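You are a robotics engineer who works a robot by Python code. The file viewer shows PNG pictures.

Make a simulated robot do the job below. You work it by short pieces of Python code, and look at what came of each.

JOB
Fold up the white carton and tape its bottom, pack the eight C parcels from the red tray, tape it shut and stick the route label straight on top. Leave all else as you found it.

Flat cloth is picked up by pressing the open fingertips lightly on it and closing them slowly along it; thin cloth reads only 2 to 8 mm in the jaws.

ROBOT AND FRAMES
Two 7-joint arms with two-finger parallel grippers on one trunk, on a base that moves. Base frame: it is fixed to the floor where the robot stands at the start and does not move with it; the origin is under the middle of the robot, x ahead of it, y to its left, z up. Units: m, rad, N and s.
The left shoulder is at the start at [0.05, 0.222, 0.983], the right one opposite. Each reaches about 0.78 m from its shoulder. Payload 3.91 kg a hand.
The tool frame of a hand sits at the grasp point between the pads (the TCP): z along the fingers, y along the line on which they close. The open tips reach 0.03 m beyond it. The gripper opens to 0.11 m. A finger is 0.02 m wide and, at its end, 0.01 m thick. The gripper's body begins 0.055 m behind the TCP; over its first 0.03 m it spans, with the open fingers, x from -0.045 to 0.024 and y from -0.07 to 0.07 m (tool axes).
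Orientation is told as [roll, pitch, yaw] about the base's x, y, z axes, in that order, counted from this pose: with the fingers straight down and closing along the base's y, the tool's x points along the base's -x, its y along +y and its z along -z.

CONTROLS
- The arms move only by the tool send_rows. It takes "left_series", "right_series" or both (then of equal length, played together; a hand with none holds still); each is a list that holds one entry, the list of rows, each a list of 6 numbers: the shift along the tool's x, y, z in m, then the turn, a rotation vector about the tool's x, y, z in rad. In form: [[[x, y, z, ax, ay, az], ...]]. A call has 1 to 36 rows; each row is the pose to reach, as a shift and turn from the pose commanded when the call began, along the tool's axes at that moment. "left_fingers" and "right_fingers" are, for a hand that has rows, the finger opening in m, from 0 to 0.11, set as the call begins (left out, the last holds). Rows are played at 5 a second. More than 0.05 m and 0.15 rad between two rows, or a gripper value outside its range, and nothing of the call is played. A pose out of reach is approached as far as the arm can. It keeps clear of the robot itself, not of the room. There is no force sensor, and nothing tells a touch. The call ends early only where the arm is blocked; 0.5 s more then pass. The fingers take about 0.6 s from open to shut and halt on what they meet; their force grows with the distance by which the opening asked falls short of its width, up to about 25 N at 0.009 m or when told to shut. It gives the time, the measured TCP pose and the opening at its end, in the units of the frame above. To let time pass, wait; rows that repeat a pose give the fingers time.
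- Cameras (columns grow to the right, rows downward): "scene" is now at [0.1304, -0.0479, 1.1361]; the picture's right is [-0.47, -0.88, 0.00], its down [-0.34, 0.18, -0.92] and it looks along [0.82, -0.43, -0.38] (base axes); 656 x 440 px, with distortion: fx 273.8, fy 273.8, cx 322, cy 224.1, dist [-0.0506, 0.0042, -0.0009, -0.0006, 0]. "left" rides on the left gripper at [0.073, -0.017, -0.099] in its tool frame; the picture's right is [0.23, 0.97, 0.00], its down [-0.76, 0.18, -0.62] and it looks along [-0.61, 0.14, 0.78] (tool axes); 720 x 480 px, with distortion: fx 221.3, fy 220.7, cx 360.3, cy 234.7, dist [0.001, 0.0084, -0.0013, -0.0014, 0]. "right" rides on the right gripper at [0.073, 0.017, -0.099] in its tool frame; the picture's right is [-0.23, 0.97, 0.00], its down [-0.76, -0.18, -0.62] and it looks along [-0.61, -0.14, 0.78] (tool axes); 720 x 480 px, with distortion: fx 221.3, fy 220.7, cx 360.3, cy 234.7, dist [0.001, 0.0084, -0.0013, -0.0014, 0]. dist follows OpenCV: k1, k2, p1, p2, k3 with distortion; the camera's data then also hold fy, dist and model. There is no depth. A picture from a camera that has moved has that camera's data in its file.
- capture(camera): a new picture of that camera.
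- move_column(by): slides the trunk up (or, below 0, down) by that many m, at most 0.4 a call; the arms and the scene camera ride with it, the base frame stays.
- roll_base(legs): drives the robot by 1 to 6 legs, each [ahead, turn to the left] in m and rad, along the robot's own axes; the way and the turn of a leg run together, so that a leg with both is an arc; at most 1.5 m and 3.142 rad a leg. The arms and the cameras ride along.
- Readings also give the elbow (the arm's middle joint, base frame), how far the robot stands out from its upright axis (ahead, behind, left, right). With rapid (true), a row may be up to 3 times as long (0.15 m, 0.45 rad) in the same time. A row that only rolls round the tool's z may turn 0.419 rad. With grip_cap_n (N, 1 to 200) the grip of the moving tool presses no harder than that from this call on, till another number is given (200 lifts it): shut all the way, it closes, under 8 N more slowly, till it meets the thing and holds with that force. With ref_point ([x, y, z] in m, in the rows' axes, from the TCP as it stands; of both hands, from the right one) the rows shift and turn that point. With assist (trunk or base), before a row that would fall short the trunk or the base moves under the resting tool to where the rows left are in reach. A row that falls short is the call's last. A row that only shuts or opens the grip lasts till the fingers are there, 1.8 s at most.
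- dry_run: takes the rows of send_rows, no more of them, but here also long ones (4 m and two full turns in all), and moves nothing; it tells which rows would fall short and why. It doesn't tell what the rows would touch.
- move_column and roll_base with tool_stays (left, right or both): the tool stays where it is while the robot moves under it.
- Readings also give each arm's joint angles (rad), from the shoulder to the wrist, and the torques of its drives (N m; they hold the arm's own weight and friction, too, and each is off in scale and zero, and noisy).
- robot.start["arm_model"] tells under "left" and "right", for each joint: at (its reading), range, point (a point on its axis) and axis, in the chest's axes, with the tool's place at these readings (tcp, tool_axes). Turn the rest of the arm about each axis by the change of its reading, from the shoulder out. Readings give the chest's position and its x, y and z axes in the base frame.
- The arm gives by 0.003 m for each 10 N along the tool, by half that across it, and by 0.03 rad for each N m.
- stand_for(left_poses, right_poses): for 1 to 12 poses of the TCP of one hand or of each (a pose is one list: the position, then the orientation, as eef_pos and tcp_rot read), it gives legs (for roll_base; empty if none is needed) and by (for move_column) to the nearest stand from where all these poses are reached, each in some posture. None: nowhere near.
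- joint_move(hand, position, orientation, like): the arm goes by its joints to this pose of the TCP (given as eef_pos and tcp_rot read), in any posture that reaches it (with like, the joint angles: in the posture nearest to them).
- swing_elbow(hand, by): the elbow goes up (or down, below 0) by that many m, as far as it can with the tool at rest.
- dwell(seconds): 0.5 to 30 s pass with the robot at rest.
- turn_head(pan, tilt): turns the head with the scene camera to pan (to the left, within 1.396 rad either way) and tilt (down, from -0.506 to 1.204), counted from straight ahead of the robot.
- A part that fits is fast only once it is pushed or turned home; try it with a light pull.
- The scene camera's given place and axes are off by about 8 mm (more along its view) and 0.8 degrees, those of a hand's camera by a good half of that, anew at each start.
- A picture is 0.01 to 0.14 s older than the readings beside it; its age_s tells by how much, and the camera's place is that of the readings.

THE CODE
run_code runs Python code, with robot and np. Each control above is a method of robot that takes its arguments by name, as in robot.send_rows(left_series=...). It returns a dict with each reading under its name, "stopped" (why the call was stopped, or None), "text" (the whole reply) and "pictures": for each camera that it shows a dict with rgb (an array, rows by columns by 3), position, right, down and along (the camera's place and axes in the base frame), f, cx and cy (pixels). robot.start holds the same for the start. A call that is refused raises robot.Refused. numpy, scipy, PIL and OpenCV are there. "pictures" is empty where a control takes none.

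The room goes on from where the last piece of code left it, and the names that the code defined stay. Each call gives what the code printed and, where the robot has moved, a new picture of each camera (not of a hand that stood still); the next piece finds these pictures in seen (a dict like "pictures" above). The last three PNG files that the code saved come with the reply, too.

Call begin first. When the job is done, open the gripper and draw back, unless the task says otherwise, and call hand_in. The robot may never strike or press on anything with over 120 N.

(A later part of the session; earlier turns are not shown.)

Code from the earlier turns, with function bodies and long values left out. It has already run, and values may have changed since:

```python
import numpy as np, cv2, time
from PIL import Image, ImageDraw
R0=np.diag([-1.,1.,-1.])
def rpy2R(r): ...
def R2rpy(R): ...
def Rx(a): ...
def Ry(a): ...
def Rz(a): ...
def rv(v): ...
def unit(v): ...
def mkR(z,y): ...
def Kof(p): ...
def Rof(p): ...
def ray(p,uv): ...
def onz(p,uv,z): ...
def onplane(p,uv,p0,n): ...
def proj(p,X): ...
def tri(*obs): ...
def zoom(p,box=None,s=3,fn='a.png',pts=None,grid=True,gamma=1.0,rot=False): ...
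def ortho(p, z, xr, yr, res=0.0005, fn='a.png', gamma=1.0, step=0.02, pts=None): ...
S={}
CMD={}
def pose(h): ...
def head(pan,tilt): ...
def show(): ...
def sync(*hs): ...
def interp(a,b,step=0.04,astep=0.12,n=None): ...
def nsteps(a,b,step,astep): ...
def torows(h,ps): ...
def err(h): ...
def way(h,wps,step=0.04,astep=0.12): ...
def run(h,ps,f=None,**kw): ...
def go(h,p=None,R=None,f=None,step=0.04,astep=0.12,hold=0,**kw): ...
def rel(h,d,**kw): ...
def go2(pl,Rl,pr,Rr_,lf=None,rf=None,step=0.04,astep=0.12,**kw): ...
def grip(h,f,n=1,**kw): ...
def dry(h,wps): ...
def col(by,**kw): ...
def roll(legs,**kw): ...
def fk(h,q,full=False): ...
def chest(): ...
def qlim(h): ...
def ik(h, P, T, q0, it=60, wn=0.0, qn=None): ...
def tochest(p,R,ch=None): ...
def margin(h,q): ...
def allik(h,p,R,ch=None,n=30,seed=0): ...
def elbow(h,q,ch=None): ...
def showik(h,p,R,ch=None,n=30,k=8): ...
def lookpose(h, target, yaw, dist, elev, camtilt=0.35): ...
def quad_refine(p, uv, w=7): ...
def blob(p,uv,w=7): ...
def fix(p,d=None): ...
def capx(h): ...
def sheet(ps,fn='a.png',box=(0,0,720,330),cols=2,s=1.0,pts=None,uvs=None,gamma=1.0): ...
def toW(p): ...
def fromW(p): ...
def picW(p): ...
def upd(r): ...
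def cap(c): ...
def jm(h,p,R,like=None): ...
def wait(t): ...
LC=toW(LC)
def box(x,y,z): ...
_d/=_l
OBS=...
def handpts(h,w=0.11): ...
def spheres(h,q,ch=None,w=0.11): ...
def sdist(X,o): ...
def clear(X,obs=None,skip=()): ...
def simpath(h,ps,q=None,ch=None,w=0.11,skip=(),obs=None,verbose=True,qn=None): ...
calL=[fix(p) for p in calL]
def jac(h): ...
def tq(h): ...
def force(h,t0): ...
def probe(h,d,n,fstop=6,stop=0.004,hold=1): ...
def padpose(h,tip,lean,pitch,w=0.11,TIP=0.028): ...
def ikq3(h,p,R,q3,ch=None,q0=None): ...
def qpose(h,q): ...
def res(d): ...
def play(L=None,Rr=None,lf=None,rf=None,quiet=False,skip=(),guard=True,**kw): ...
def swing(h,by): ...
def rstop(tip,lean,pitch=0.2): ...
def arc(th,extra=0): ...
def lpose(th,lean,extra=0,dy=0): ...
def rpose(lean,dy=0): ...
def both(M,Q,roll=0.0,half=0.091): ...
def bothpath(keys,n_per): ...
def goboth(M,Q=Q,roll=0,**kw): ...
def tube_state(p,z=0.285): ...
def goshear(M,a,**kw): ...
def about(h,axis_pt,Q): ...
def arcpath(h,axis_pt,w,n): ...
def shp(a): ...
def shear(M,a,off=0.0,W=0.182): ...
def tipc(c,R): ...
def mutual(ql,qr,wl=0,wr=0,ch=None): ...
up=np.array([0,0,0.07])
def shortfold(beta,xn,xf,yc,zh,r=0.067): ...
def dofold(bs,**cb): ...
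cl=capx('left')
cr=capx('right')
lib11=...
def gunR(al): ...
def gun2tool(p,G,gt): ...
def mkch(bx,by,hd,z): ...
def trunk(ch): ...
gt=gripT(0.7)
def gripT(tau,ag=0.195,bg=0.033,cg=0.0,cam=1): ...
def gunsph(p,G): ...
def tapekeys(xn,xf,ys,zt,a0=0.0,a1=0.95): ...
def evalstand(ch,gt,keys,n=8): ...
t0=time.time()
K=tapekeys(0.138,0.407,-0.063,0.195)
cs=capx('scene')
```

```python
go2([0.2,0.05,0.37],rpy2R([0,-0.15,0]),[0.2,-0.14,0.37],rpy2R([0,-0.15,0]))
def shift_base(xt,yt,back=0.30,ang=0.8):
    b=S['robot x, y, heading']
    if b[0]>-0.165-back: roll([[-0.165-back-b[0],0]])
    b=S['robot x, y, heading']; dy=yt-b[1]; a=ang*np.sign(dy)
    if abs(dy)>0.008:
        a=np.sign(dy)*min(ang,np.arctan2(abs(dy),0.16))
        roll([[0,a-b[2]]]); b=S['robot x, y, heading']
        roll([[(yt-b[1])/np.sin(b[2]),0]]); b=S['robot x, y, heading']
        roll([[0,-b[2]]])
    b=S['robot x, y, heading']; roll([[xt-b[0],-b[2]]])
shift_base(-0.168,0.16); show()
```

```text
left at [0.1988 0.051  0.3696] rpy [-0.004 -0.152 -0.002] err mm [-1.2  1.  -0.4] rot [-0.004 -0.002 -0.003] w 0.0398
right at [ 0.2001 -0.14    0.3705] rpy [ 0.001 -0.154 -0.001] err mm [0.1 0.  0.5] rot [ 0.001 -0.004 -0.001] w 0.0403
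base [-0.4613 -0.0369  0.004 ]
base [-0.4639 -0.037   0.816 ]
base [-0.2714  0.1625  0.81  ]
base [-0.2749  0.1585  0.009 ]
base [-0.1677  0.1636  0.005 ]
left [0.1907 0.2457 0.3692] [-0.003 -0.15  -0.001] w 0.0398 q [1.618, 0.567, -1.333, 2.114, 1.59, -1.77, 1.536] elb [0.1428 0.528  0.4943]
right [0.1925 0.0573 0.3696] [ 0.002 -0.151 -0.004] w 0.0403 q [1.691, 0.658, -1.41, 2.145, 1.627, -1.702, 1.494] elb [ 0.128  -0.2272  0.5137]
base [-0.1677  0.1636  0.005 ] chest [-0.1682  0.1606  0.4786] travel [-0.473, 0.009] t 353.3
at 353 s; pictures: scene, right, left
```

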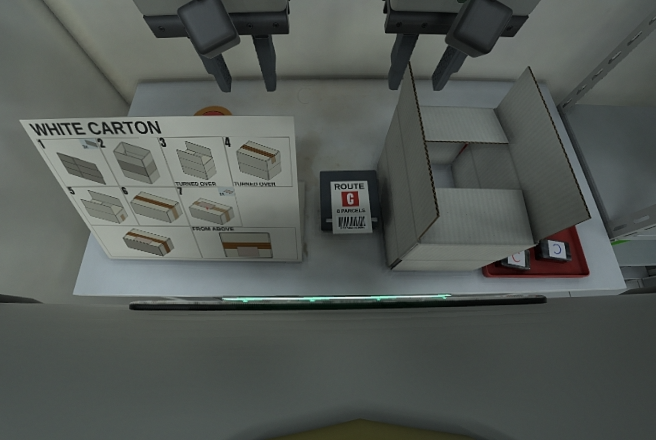

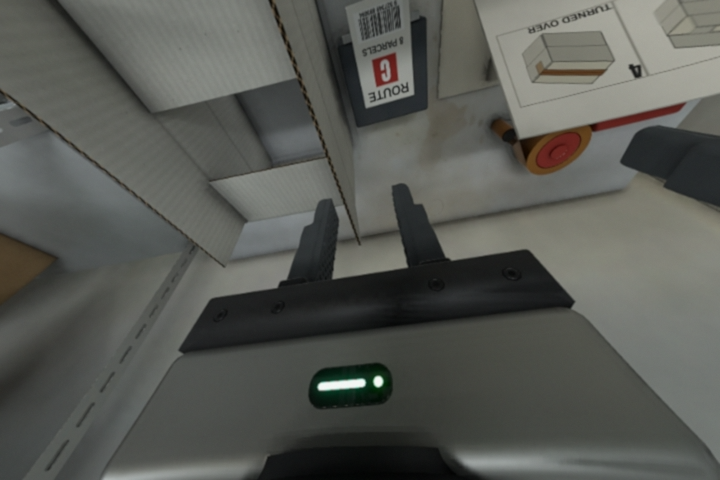

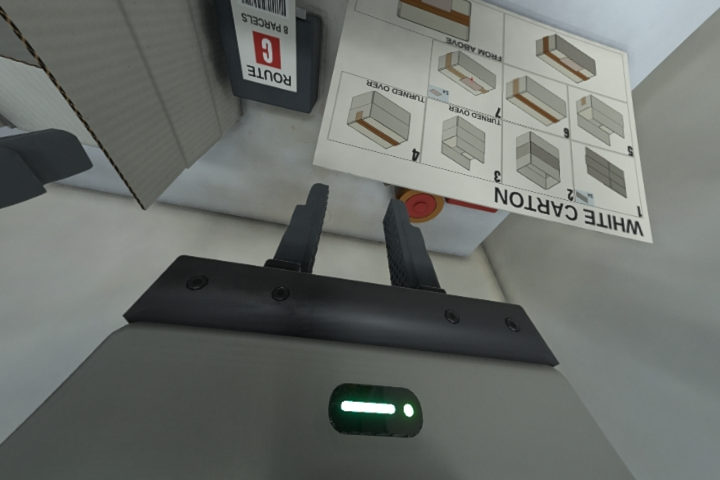

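```python
go('left',[0.10,0.36,0.26],rpy2R([0,-0.45,0])); wait(0.5); k1=capx('left')
go('left',[0.06,0.38,0.17],rpy2R([0,-0.6,0])); wait(0.5); k2=capx('left')
def planeview(p,o,u,v,W,H,res,fn):
    U,V=np.meshgrid(np.arange(0,W,res),np.arange(0,H,res)); P=np.array(o)+U[...,None]*np.array(u)+V[...,None]*np.array(v)
    uv=proj(p,P.reshape(-1,3)).reshape(*U.shape,2).astype(np.float32); uv=np.nan_to_num(uv,nan=-10)
    img=cv2.remap(p['rgb'],uv[...,0],uv[...,1],cv2.INTER_CUBIC); Image.fromarray(img).save(fn); return img
planeview(k1,[0.226,0.64,0.257],[0,-1,0],-_d,0.44,0.31,0.0003,'a.png'); planeview(k2,[0.226,0.64,0.257],[0,-1,0],-_d,0.44,0.31,0.0003,'b.png')
go('left',[0.12,0.25,0.34],rpy2R([0,-0.3,0]))
```

```text
SHORT: ['left hand out of reach, approached as far as the arm can: row 3 (row 3: joint 4 at its end (1 is at the shoulder); short by 0.013 m and 0.017 rad)']
left at [0.1447 0.3043 0.3121] rpy [-0.001 -0.311 -0.001] err mm [0. 0. 0.] rot [0. 0. 0.] w 0.0398
Traceback (most recent call last):
  File "code89", line 2, in <module>
    go('left',[0.06,0.38,0.17],rpy2R([0,-0.6,0])); wait(0.5); k2=capx('left')
    ~~^^^^^^^^^^^^^^^^^^^^^^^^^^^^^^^^^^^^^^^^^^^
RuntimeError: guard left (0.003, 'card', 3) ikerr 0.065
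at 355 s; pictures: scene, left
```

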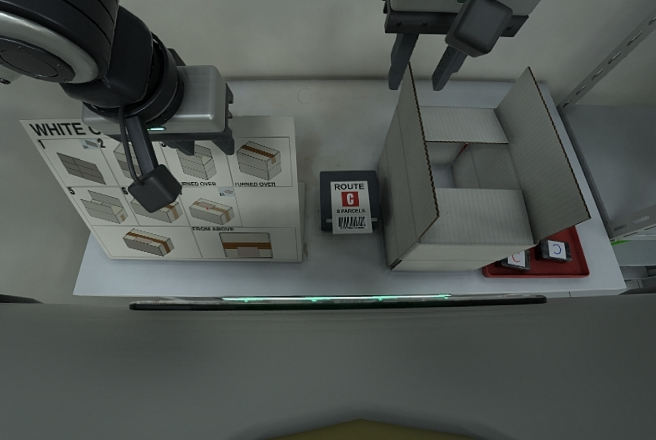

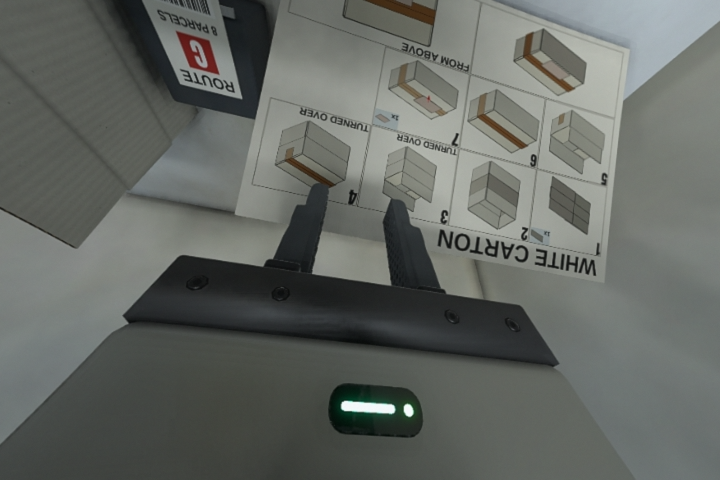

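```python
def planeview(p,o,u,v,W,H,res,fn,gamma=1.0):
    U,V=np.meshgrid(np.arange(0,W,res),np.arange(0,H,res)); P=np.array(o)+U[...,None]*np.array(u)+V[...,None]*np.array(v)
    uv=proj(p,P.reshape(-1,3)).reshape(*U.shape,2).astype(np.float32); uv=np.nan_to_num(uv,nan=-10)
    img=cv2.remap(p['rgb'],uv[...,0],uv[...,1],cv2.INTER_CUBIC); img=(255*(img/255.)**gamma).astype(np.uint8)
    if fn: Image.fromarray(img).save(fn)
    return img
planeview(k1,[0.226,0.64,0.257],[0,-1,0],-_d,0.44,0.31,0.00027,'a.png',0.8); planeview(calL[1],[0.226,0.64,0.257],[0,-1,0],-_d,0.44,0.31,0.0003,'b.png');
```

```text
at 355 s; pictures: a.png, b.png
```

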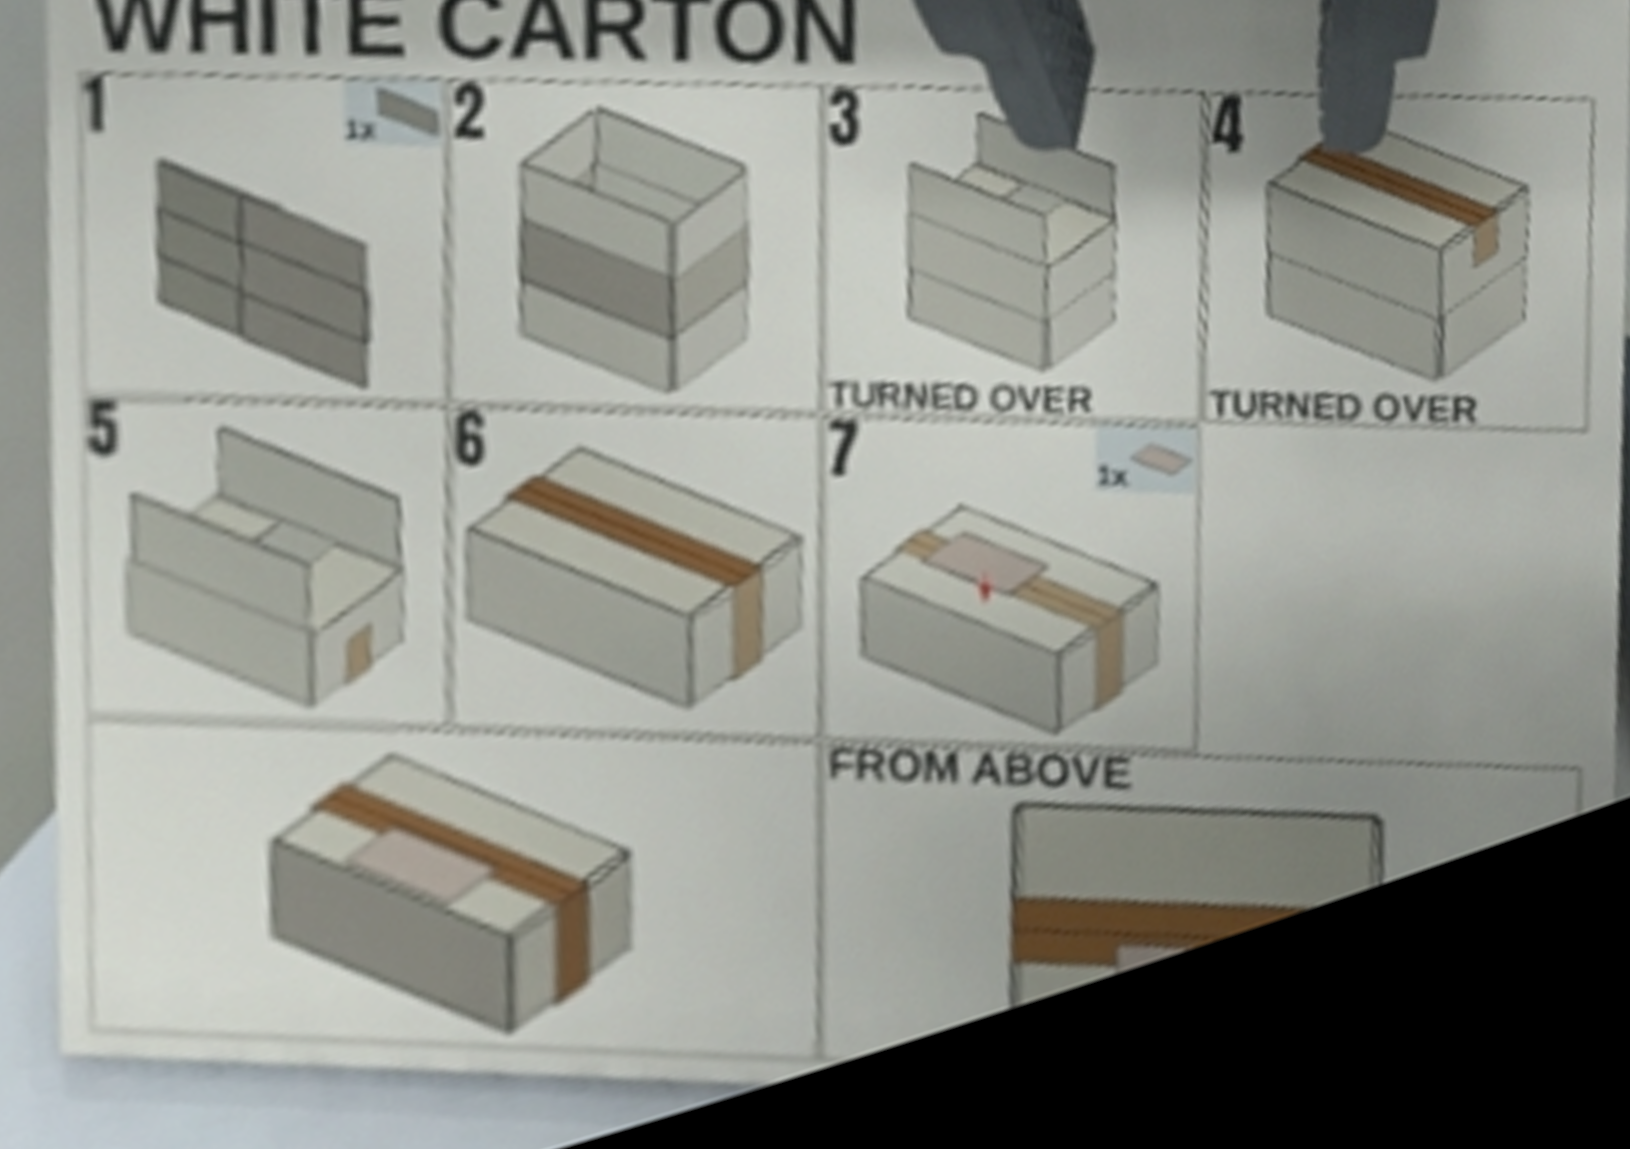

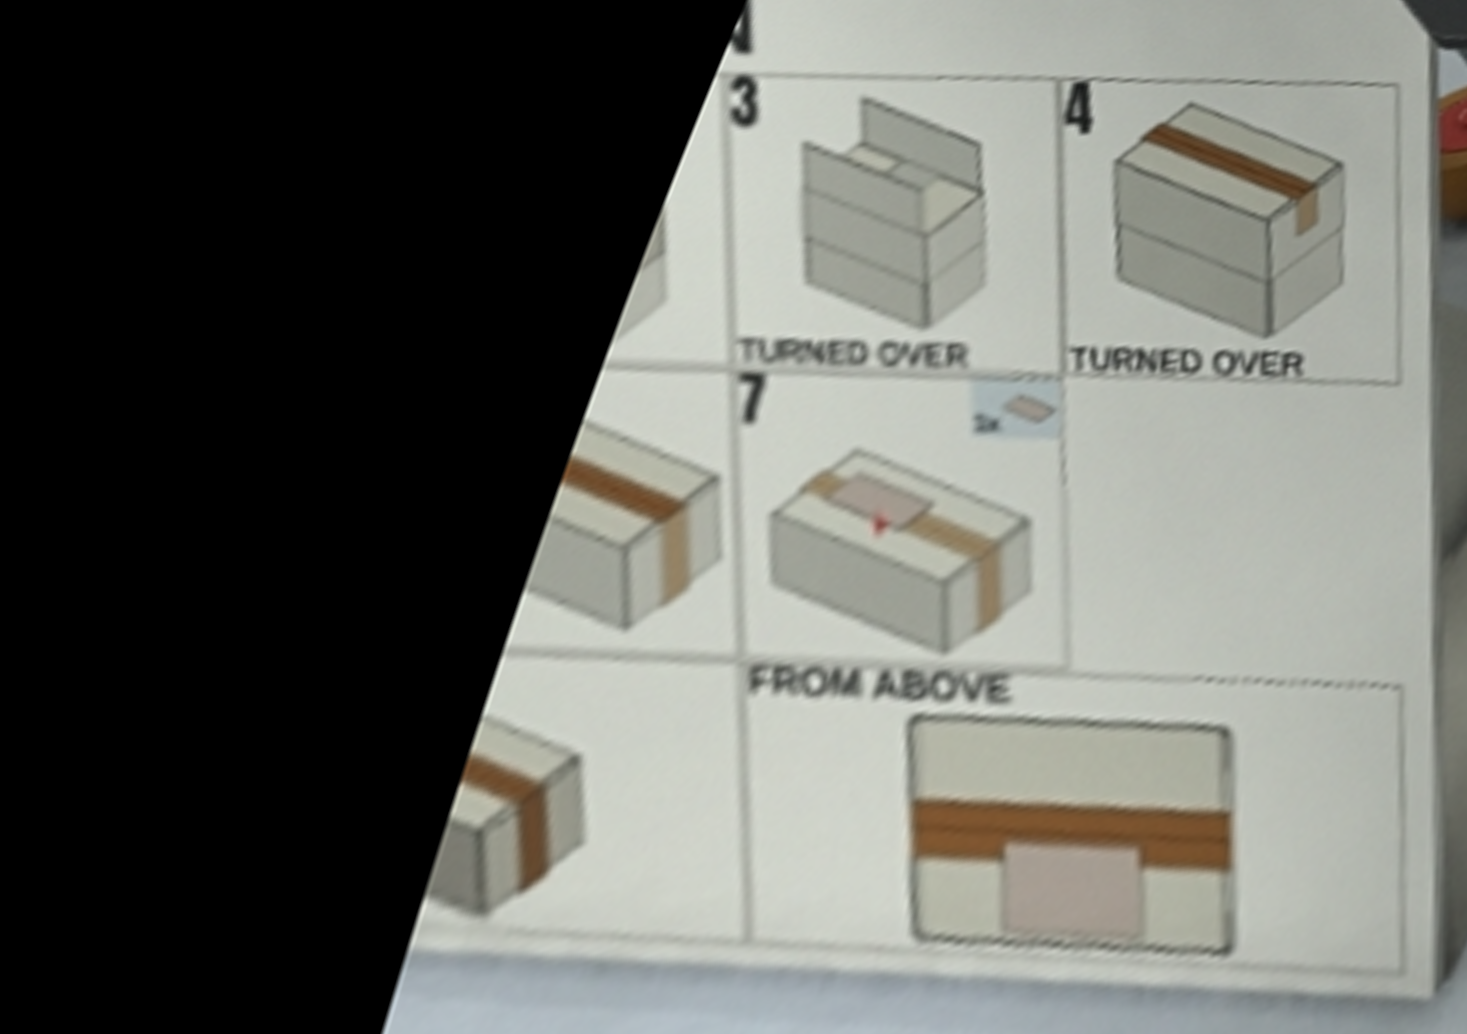

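```python
cs=capx('scene'); cr=capx('right')
pk=fix(picW({**seen['left'],'cam':'left'})) if False else None
print('TR',tri((k1,(236,214)),(calL[0],(513,183.5)),(cr,(519,140))))
print('TL',tri((k1,(604,281)),(cs,(21,121)),(calL[0],(702.5,278))))
uv=quad_refine(cr,proj(cr,LC),6); print(onz(cr,uv,0.075)-LC)
uv=quad_refine(cs,proj(cs,LC),6); print(onz(cs,uv,0.075)-LC)
```

```text
TR (array([0.2242, 0.2038, 0.2646]), [0.0004, 0.0017, 0.0014])
TL (array([0.2313, 0.6263, 0.2634]), [0.0022, 0.0041, 0.0026])
[[ 0.0025 -0.0003 -0.0002]
 [ 0.0025 -0.0009  0.0001]
 [ 0.0028 -0.0002 -0.    ]
 [-0.0006 -0.0003  0.0001]]
[[ 0.0012  0.0004 -0.0002]
 [ 0.002   0.0008  0.0001]
 [ 0.0017 -0.     -0.    ]
 [ 0.0009  0.0011  0.0001]]
at 355 s; pictures: none, as the robot has not moved
```

```python
_d=np.array([0.227-0.07,0,0.265]); _l=np.linalg.norm(_d); _d/=_l
OBS['card']=(np.array([0.1485,0.416,0.1325]),np.column_stack([_d,[0,1,0],np.cross(_d,[0,1,0])]),np.array([_l/2,0.213,0.004]))
def longfold(beta,xc,yl,yr,zh,r=0.068,l0=0.1,l1=0.5):
    s,c=np.sin(beta),np.cos(beta); k=min(max(beta,0)/1.4,1); lean=l0+(l1-l0)*k
    dy=r*s-0.013*c; dz=r*c+0.013*s
    L=tipc([xc,yl-dy,zh+dz],Rx(-lean)@rpy2R([0,0,-np.pi/2]))
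    Rr=tipc([xc,yr+dy,zh+dz],Rx(lean)@rpy2R([0,0,np.pi/2]))
    return L,Rr
LB=dict(xc=0.181,yl=0.024,yr=-0.158,zh=0.193)
l0,r0=longfold(-0.25,**LB)
wl=[([0.2,0.15,0.36],rpy2R([0,-0.1,-0.5])),(l0[0]+up+[0,0.01,0.01],l0[1])]; wr=[([0.2,-0.1,0.37],rpy2R([0,0,0.8])),(r0[0]+up+[0,-0.0,0.01],r0[1])]
Lp=way('left',wl); Rp=way('right',wr)
bs=np.linspace(-0.25,1.6,16)
L2=interp(Lp[-1],l0,n=3)+[longfold(b,**LB)[0] for b in bs]; R2=interp(Rp[-1],r0,n=3)+[longfold(b,**LB)[1] for b in bs]
ql,_,_,_=simpath('left',Lp+L2,w=0.06,skip=('table',)); qr,_,_,_=simpath('right',Rp+R2,w=0.06,skip=('table',))
print(np.round([mutual(a,b,0.06,0.06) for a,b in zip(ql[len(Lp):],qr[len(Rp):])],3))
print(np.round(ql[len(Lp)],2),np.round(qr[len(Rp)],2))
```

```text
left n 33 ikerr 0.000 margin 0.11 clear (0.052, 'card', 1) q [ 1.23 -0.07 -1.53  1.52  1.23 -1.12 -0.01]
right n 33 ikerr 0.000 margin 0.21 clear (0.151, 'card', 0) q [ 1.23  1.39 -1.52  2.05  1.82 -1.06 -1.05]
[0.172 0.168 0.165 0.165 0.149 0.133 0.122 0.111 0.101 0.091 0.082 0.073 0.066 0.06  0.048 0.038 0.03  0.025 0.021]
[ 1.54  0.01 -1.42  1.65  1.55 -1.63  0.06] [ 1.5   1.46 -1.36  2.06  1.71 -1.64 -0.95]
at 355 s; pictures: none, as the robot has not moved
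```

```python
run('right',Rp,f=0.06); run('left',Lp,f=0.06)
go2(*l0,*r0,step=0.015)
def dolong(bs,**lb):
    P=[longfold(b,**lb) for b in bs]; return play([p[0] for p in P],[p[1] for p in P])
head(-0.5,1.05)
shots=[capx('scene')]
dolong(np.linspace(-0.15,0.6,9),**LB); shots.append(capx('scene'))
dolong(np.linspace(0.7,1.3,7),**LB); shots.append(capx('scene'))
sheet(shots,box=(200,40,480,340),s=2.0,cols=3,gamma=0.8)
```

```text
right at [ 0.1817 -0.1915  0.3544] rpy [-0.005 -0.103  1.573] err mm [ 0.7 -2.2 -0.2] rot [ 0.003 -0.005  0.002] w 0.0601
left at [0.1798 0.0682 0.3536] rpy [-0.004 -0.094 -1.571] err mm [-1.2  2.9 -1. ] rot [ 0.006  0.004 -0.001] w 0.0601
left at [0.1824 0.0571 0.2735] rpy [-0.004 -0.093 -1.571] err mm [ 1.4  1.8 -1.1] rot [ 0.007  0.004 -0.001] w 0.0601
right at [ 0.1821 -0.1904  0.2746] rpy [-0.003 -0.101  1.571] err mm [ 1.1 -1.1  0. ] rot [ 0.001 -0.003 -0.   ] w 0.0601
left at [0.1853 0.0204 0.2789] rpy [-0.002 -0.212 -1.569] err mm [ 4.3 19.   4.1] rot [0.059 0.002 0.001] w 0.0602
right at [ 0.1815 -0.154   0.2827] rpy [-0.003 -0.212  1.567] err mm [  0.5 -18.6   7.9] rot [-0.059 -0.003 -0.005] w 0.0601
STOPPED: stopped in row 2 (left hand): the arm was blocked; the commanded pose is now the measured one
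SHORT: ['stopped in row 2 (left hand): the arm was blocked; the commanded pose is now the measured one']
left at [0.1859 0.0198 0.2778] rpy [-0.005 -0.21  -1.569] err mm [0. 0. 0.] rot [0. 0. 0.] w 0.0601
right at [ 0.1835 -0.1586  0.2821] rpy [-0.006 -0.212  1.571] err mm [0. 0. 0.] rot [0. 0. 0.] w 0.0601
at 368 s; pictures: scene, right, left, a.png
```

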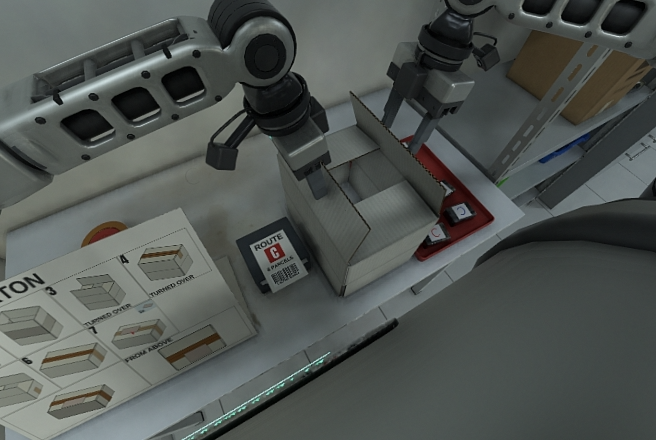

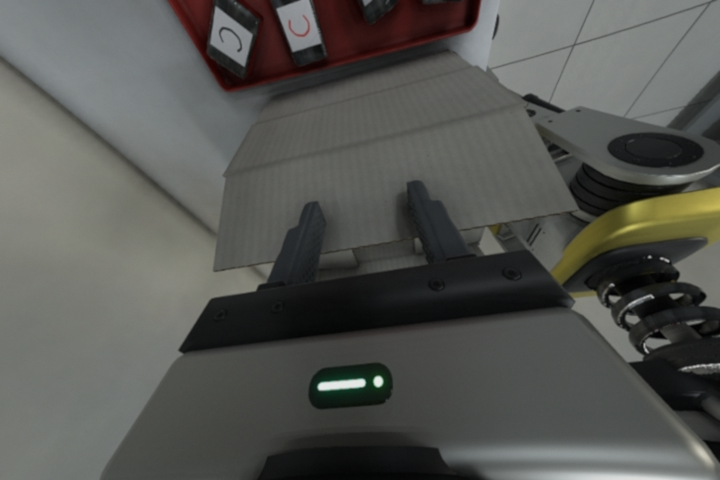

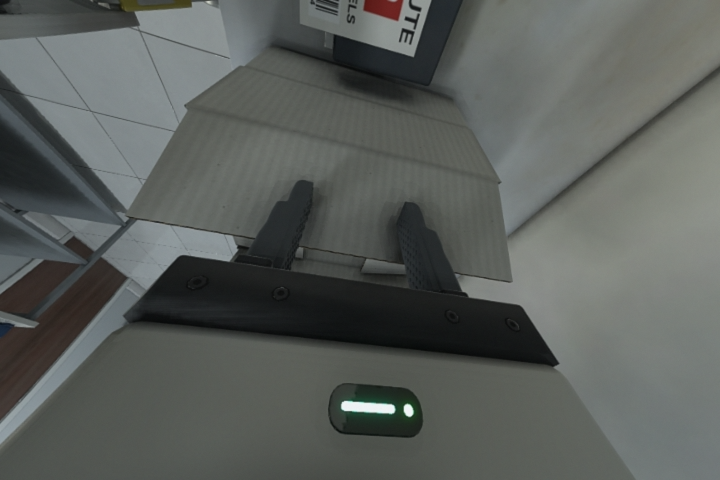

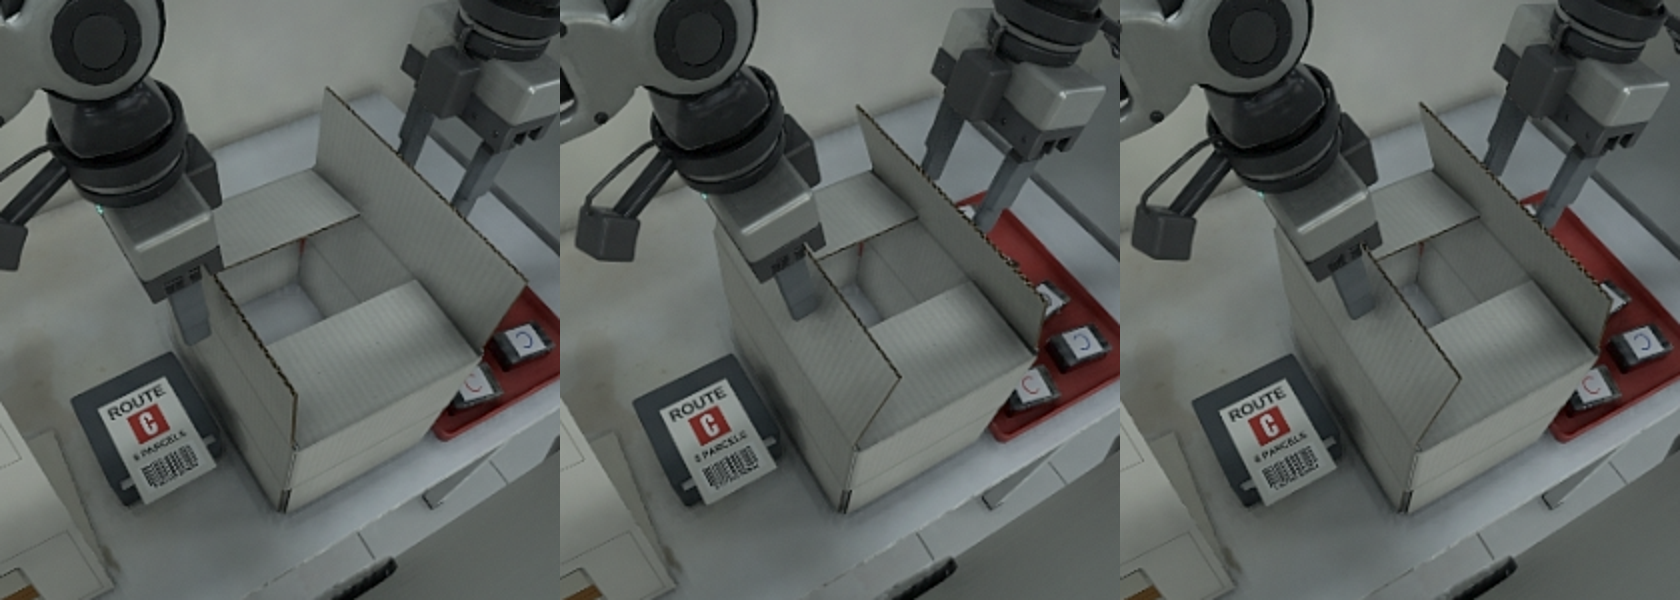

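```python
dolong(np.linspace(0.1,-0.25,5),**LB)
go2(l0[0]+up+[0,0.01,0.01],l0[1],r0[0]+up+[0,0,0.01],r0[1],step=0.02); wait(0.5)
cl=capx('left'); cr=capx('right'); cs=capx('scene')
zoom(cs,(270,70,490,310),5,'a.png',gamma=0.8)
ortho(cs,0.283,(0.0,0.36),(-0.22,0.1),res=0.0004,fn='b.png',step=0.02);
```

```text
left at [0.1807 0.0535 0.2736] rpy [-0.001 -0.112 -1.571] err mm [-0.3 -1.8 -1. ] rot [-0.012  0.001 -0.   ] w 0.0601
right at [ 0.1811 -0.1856  0.2721] rpy [-0.001 -0.115  1.57 ] err mm [ 0.1  3.7 -2.5] rot [ 0.015 -0.001 -0.001] w 0.0601
left at [0.182  0.0656 0.3517] rpy [-0.001 -0.112 -1.571] err mm [ 1.   0.3 -2.9] rot [-0.012  0.001 -0.   ] w 0.0601
right at [ 0.1823 -0.1875  0.3532] rpy [-0.001 -0.115  1.57 ] err mm [ 1.3  1.8 -1.4] rot [ 0.015 -0.001 -0.001] w 0.0601
at 371 s; pictures: scene, right, left, a.png, b.png
```

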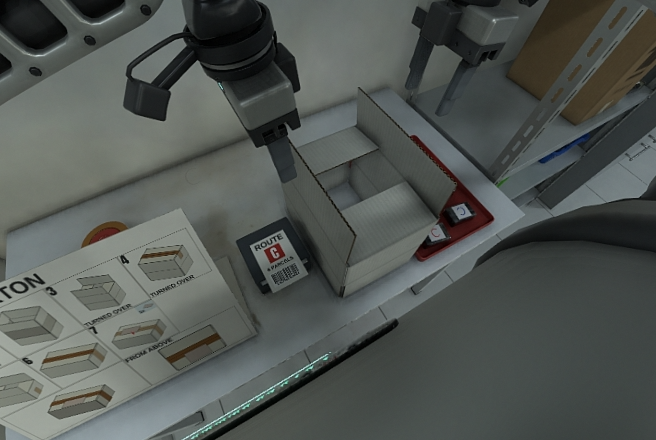

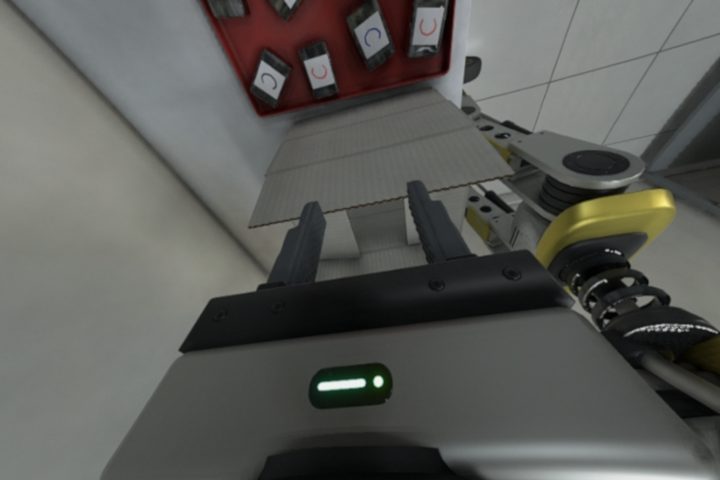

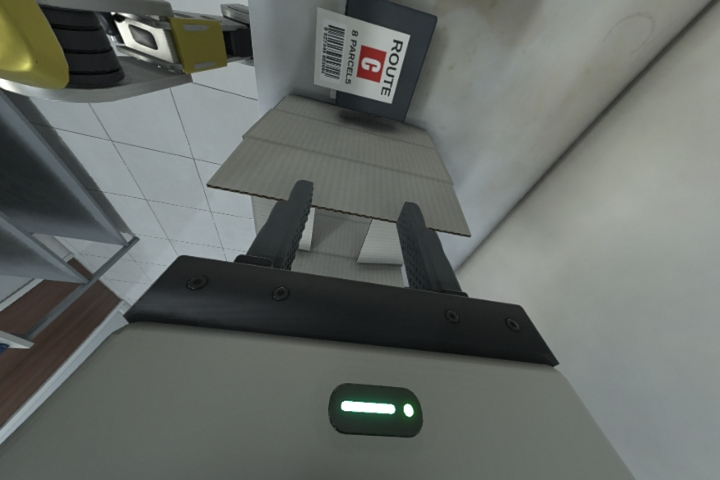

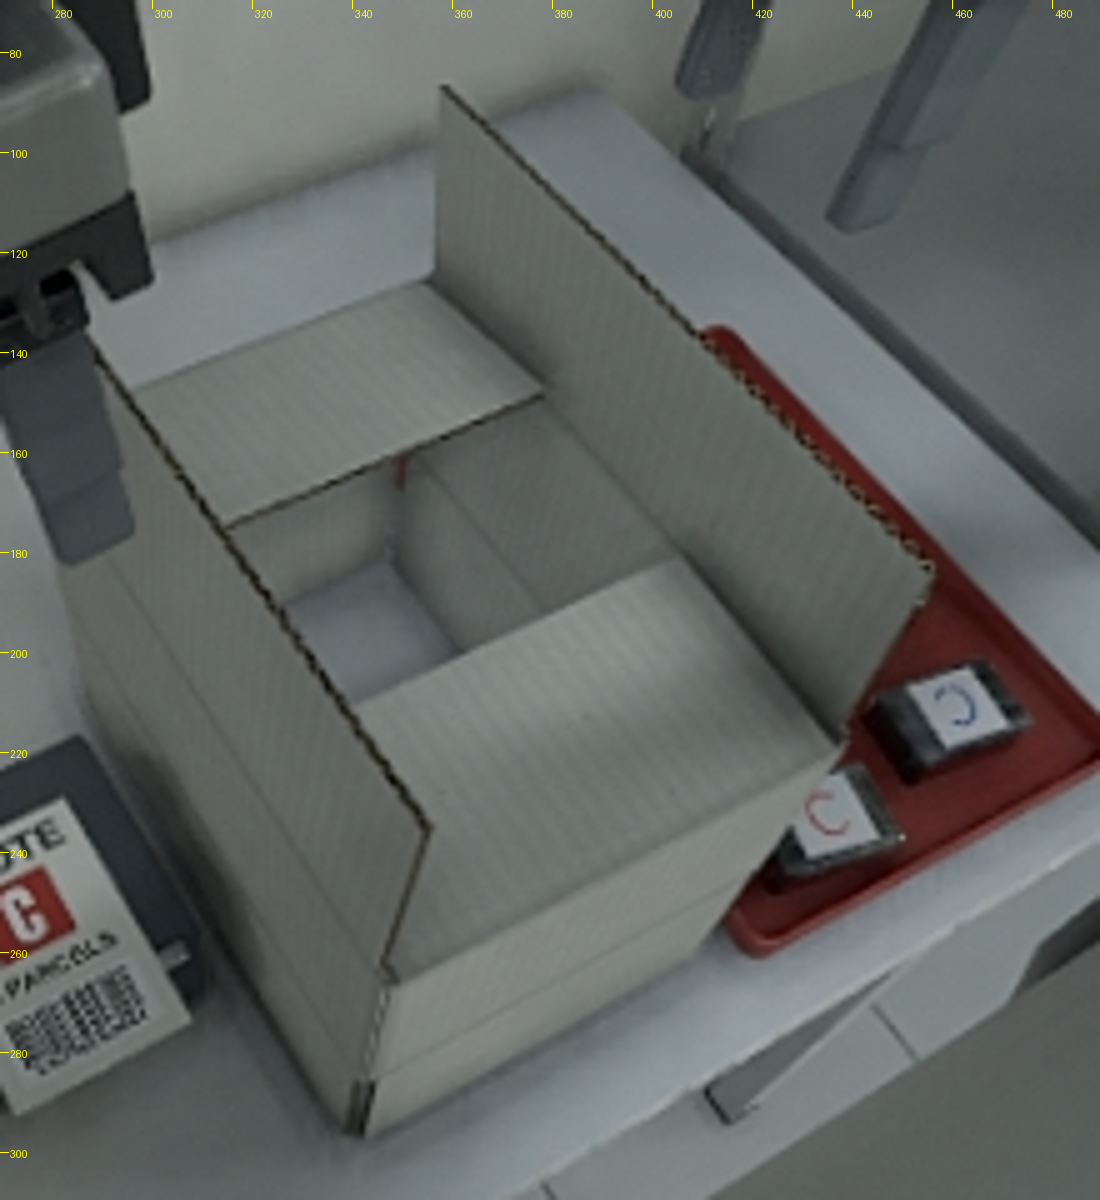

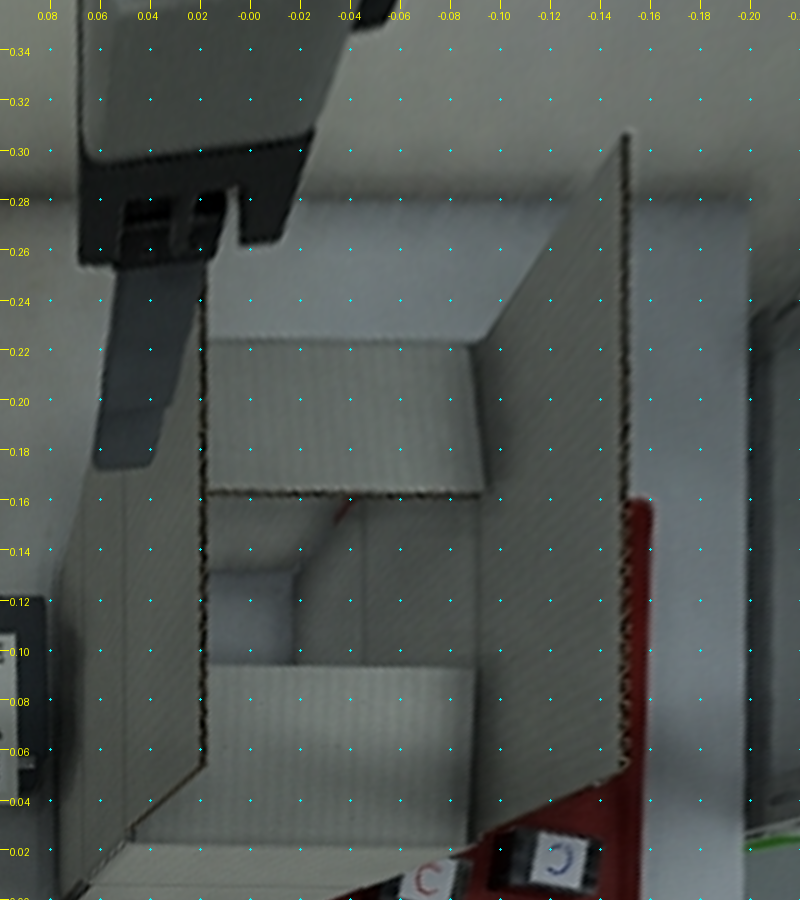

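```python
import time, inspect
show()
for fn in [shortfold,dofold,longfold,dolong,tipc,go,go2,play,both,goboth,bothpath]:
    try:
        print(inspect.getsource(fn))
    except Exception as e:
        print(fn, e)
```

```text
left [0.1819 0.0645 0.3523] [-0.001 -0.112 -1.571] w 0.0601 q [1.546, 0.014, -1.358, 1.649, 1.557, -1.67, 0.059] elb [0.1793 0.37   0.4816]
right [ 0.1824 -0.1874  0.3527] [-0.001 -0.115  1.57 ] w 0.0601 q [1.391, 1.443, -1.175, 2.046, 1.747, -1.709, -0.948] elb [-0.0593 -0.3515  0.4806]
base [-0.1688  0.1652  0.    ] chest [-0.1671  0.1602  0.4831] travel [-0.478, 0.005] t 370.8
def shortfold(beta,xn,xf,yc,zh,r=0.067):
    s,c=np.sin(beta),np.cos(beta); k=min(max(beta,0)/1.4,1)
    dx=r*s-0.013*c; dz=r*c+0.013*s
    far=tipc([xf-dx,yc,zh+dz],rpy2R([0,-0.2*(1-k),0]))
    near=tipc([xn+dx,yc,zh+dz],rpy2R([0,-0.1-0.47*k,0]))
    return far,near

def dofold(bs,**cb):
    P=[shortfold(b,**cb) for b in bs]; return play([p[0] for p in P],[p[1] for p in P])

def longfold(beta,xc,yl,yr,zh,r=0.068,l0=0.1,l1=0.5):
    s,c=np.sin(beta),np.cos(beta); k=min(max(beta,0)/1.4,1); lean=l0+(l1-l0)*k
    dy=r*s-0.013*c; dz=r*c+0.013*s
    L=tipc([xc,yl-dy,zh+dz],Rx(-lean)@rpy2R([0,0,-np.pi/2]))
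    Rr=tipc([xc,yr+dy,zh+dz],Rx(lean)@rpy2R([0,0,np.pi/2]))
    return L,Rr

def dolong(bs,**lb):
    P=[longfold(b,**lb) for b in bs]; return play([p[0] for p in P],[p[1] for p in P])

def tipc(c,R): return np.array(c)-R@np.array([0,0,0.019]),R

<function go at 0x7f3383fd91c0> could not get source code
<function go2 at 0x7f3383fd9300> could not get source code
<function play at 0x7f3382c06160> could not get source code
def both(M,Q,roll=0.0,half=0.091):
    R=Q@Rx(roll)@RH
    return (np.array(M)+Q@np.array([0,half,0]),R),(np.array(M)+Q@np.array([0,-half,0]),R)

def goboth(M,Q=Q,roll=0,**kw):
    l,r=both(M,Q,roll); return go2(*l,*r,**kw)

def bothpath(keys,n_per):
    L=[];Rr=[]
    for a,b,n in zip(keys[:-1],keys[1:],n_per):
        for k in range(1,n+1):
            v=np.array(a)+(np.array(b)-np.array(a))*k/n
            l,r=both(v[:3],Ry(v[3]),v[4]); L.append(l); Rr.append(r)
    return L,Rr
at 371 s; pictures: none, as the robot has not moved
```

```python
import os
os.chdir('/workdir/runs/start0') if os.path.exists('/workdir/runs/start0') else None
print(os.getcwd())
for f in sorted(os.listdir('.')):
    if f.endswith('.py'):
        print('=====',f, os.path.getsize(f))
```

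```text
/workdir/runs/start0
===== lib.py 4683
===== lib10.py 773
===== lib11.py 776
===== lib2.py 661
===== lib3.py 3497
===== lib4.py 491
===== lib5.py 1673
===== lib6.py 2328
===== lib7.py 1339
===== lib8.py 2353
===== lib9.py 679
at 371 s; pictures: none, as the robot has not moved
```

```python
ps=capx('scene'); pl=capx('left'); pr=capx('right')
from PIL import Image
Image.fromarray(ps['rgb']).resize((1312,880),Image.LANCZOS).save('a.png')
Image.fromarray(pl['rgb']).resize((1440,960),Image.LANCZOS).save('b.png')
Image.fromarray(pr['rgb']).resize((1440,960),Image.LANCZOS).save('c.png')
print(ps.keys())
```

```text
dict_keys(['position', 'right', 'down', 'along', 'f', 'cx', 'cy', 'fy', 'dist', 'model', 'age_s', 'rgb', 'inW', 'cam', 'chest', 'head', 'w', 'raw'])
at 371 s; pictures: a.png, b.png, c.png
```

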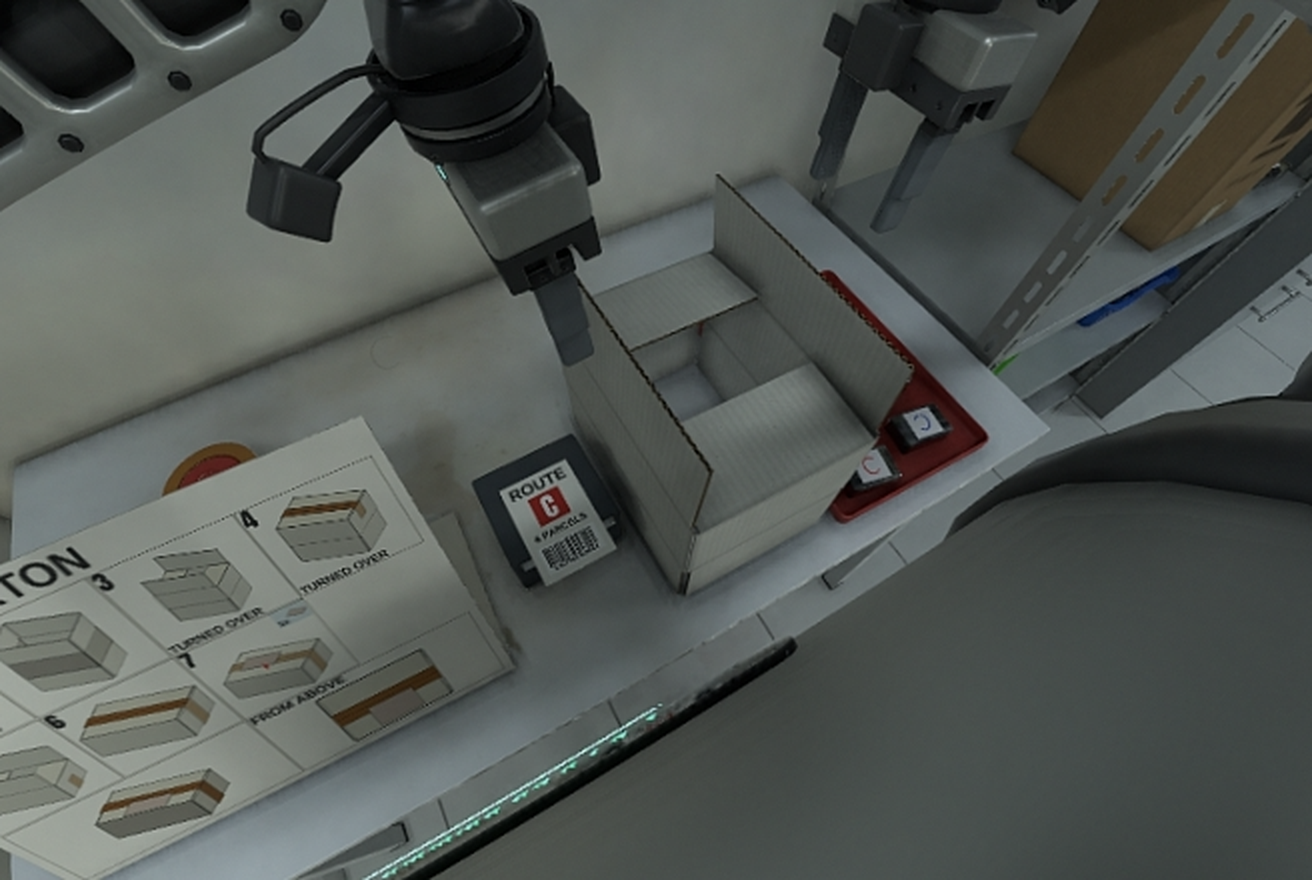

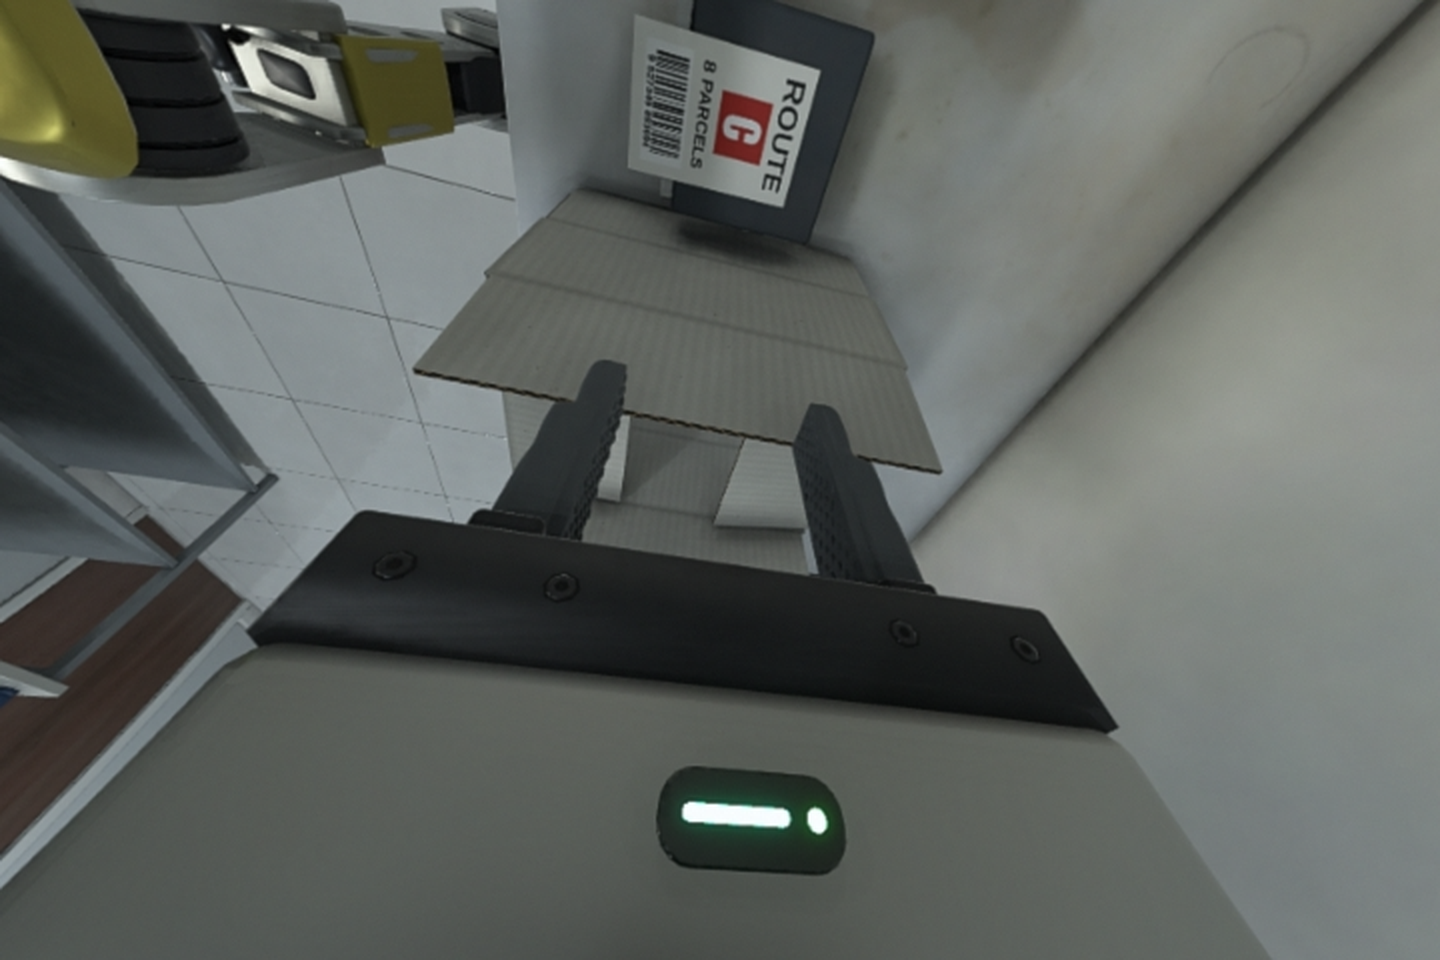

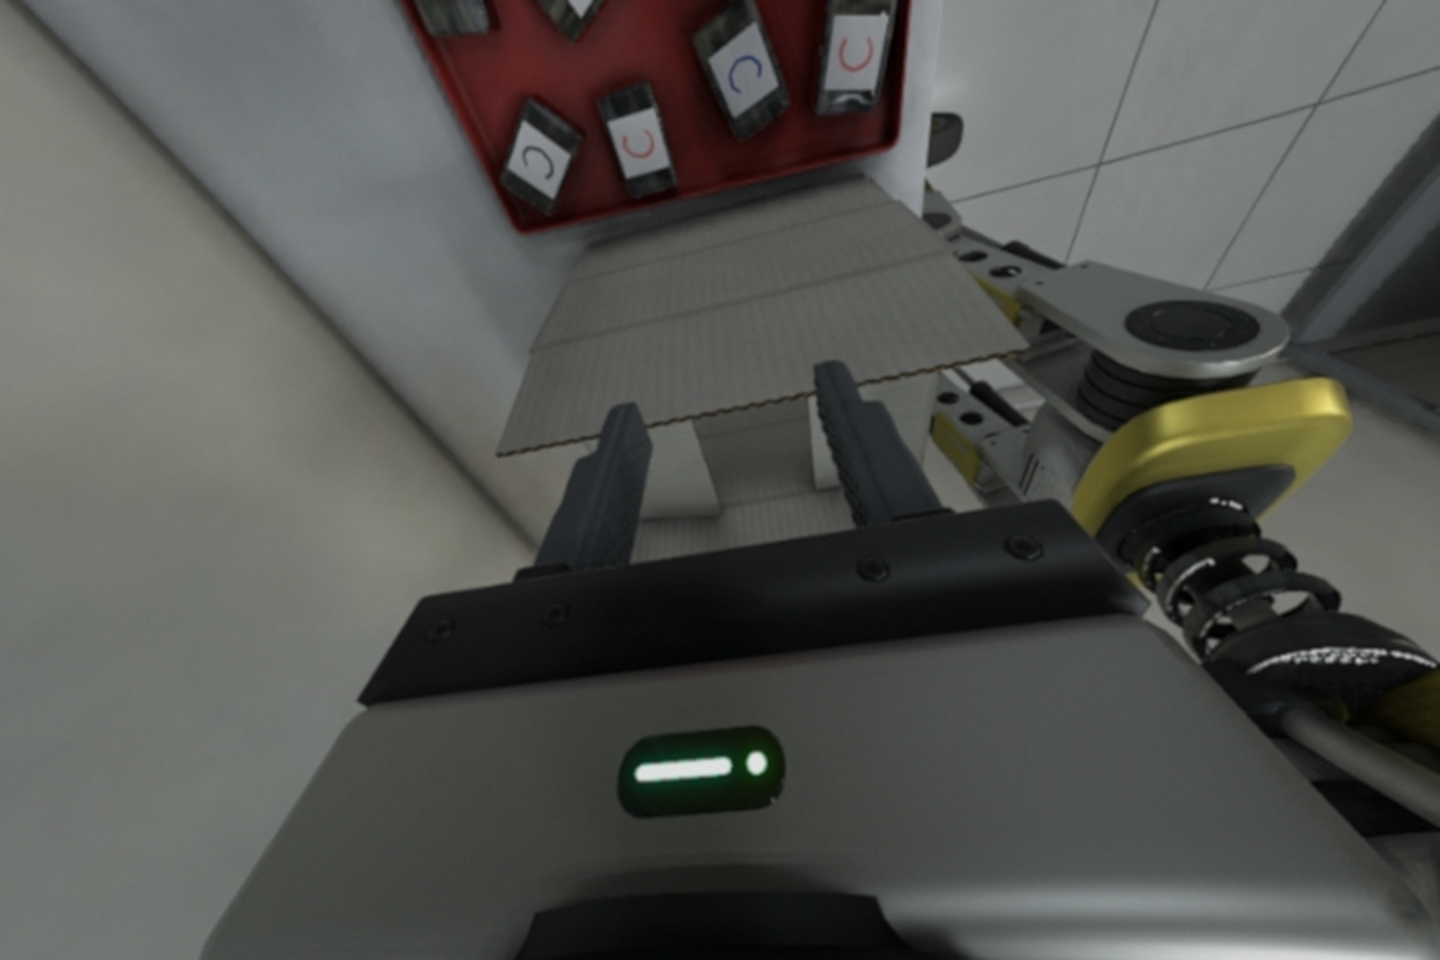

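```python
sync()
def cart(xn,xf,yl,yr,zh):
    return np.array([[x,y,z] for x in (xn,xf) for y in (yl,yr) for z in (0,0.09,zh)])
C8=cart(0.05,0.311,0.024,-0.158,0.19)
zoom(ps,(260,70,480,310),5,'a.png',pts=proj(ps,C8),gamma=0.7)
def shortfold2(bn,bf,xn,xf,yc,zh,r=0.067,ln=0.45,lf=0.0):
    out=[]
    for b,sg,x0,l in((bn,1,xn,ln),(bf,-1,xf,lf)):
        s,c=np.sin(b),np.cos(b); dx=r*s-0.013*c; dz=r*c+0.013*s
        out.append(tipc([x0+sg*dx,yc,zh+dz],rpy2R([0,-l,0])))
    return out
cb=dict(xn=0.05,xf=0.311,yc=-0.066,zh=0.19)
for ln in (0.3,0.45):
  for b in (1.3,1.8,2.4):
    n_,f_=shortfold2(b,b,ln=ln,**cb)
    ql,el=ik('left',*tochest(*n_),S['left_joint angles']); qr,er=ik('right',*tochest(*f_),S['right_joint angles'])
    print(ln,b,np.round(ql,2),round(el,4),np.round(qr,2),round(er,4),'mut %.3f'%mutual(ql,qr),clear(spheres('left',ql,w=0)),clear(spheres('right',qr,w=0)),clear(spheres('left',ql,w=0)[:-16],trunk(chest())))
```

```text
0.3 1.3 [ 0.97 -0.4  -1.4   1.49  0.69 -1.97  1.78] 0.0666 [ 1.26  0.94 -1.36  1.91  1.38 -1.59  0.95] 0.0 mut -0.005 (0.087, 'card') (0.169, 'disp') (0.073, 'trunk')
0.3 1.8 [ 0.91 -0.4  -1.44  1.4   0.62 -1.92  1.73] 0.0692 [ 1.19  0.94 -1.39  1.91  1.32 -1.52  0.96] 0.0 mut -0.012 (0.089, 'card') (0.145, 'disp') (0.078, 'trunk')
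0.3 2.4 [ 0.8  -0.4  -1.51  1.36  0.54 -1.86  1.7 ] 0.0654 [ 1.13  0.89 -1.42  1.81  1.26 -1.45  0.92] 0.0 mut 0.020 (0.071, 'disp') (0.121, 'disp') (0.063, 'trunk')
0.45 1.3 [ 0.91 -0.4  -1.46  1.52  0.54 -2.01  1.8 ] 0.0789 [ 1.26  0.94 -1.36  1.91  1.38 -1.59  0.95] 0.0 mut 0.014 (0.089, 'card') (0.169, 'disp') (0.063, 'trunk')
0.45 1.8 [ 0.85 -0.4  -1.51  1.45  0.46 -1.97  1.73] 0.0751 [ 1.19  0.94 -1.39  1.91  1.32 -1.52  0.96] 0.0 mut 0.010 (0.091, 'card') (0.145, 'disp') (0.061, 'trunk')
0.45 2.4 [ 0.57 -0.4  -1.45  1.43  0.08 -1.94  1.52] 0.0635 [ 1.13  0.89 -1.42  1.81  1.26 -1.45  0.92] 0.0 mut 0.037 (0.069, 'disp') (0.121, 'disp') (0.049, 'trunk')
at 371 s; pictures: a.png
```

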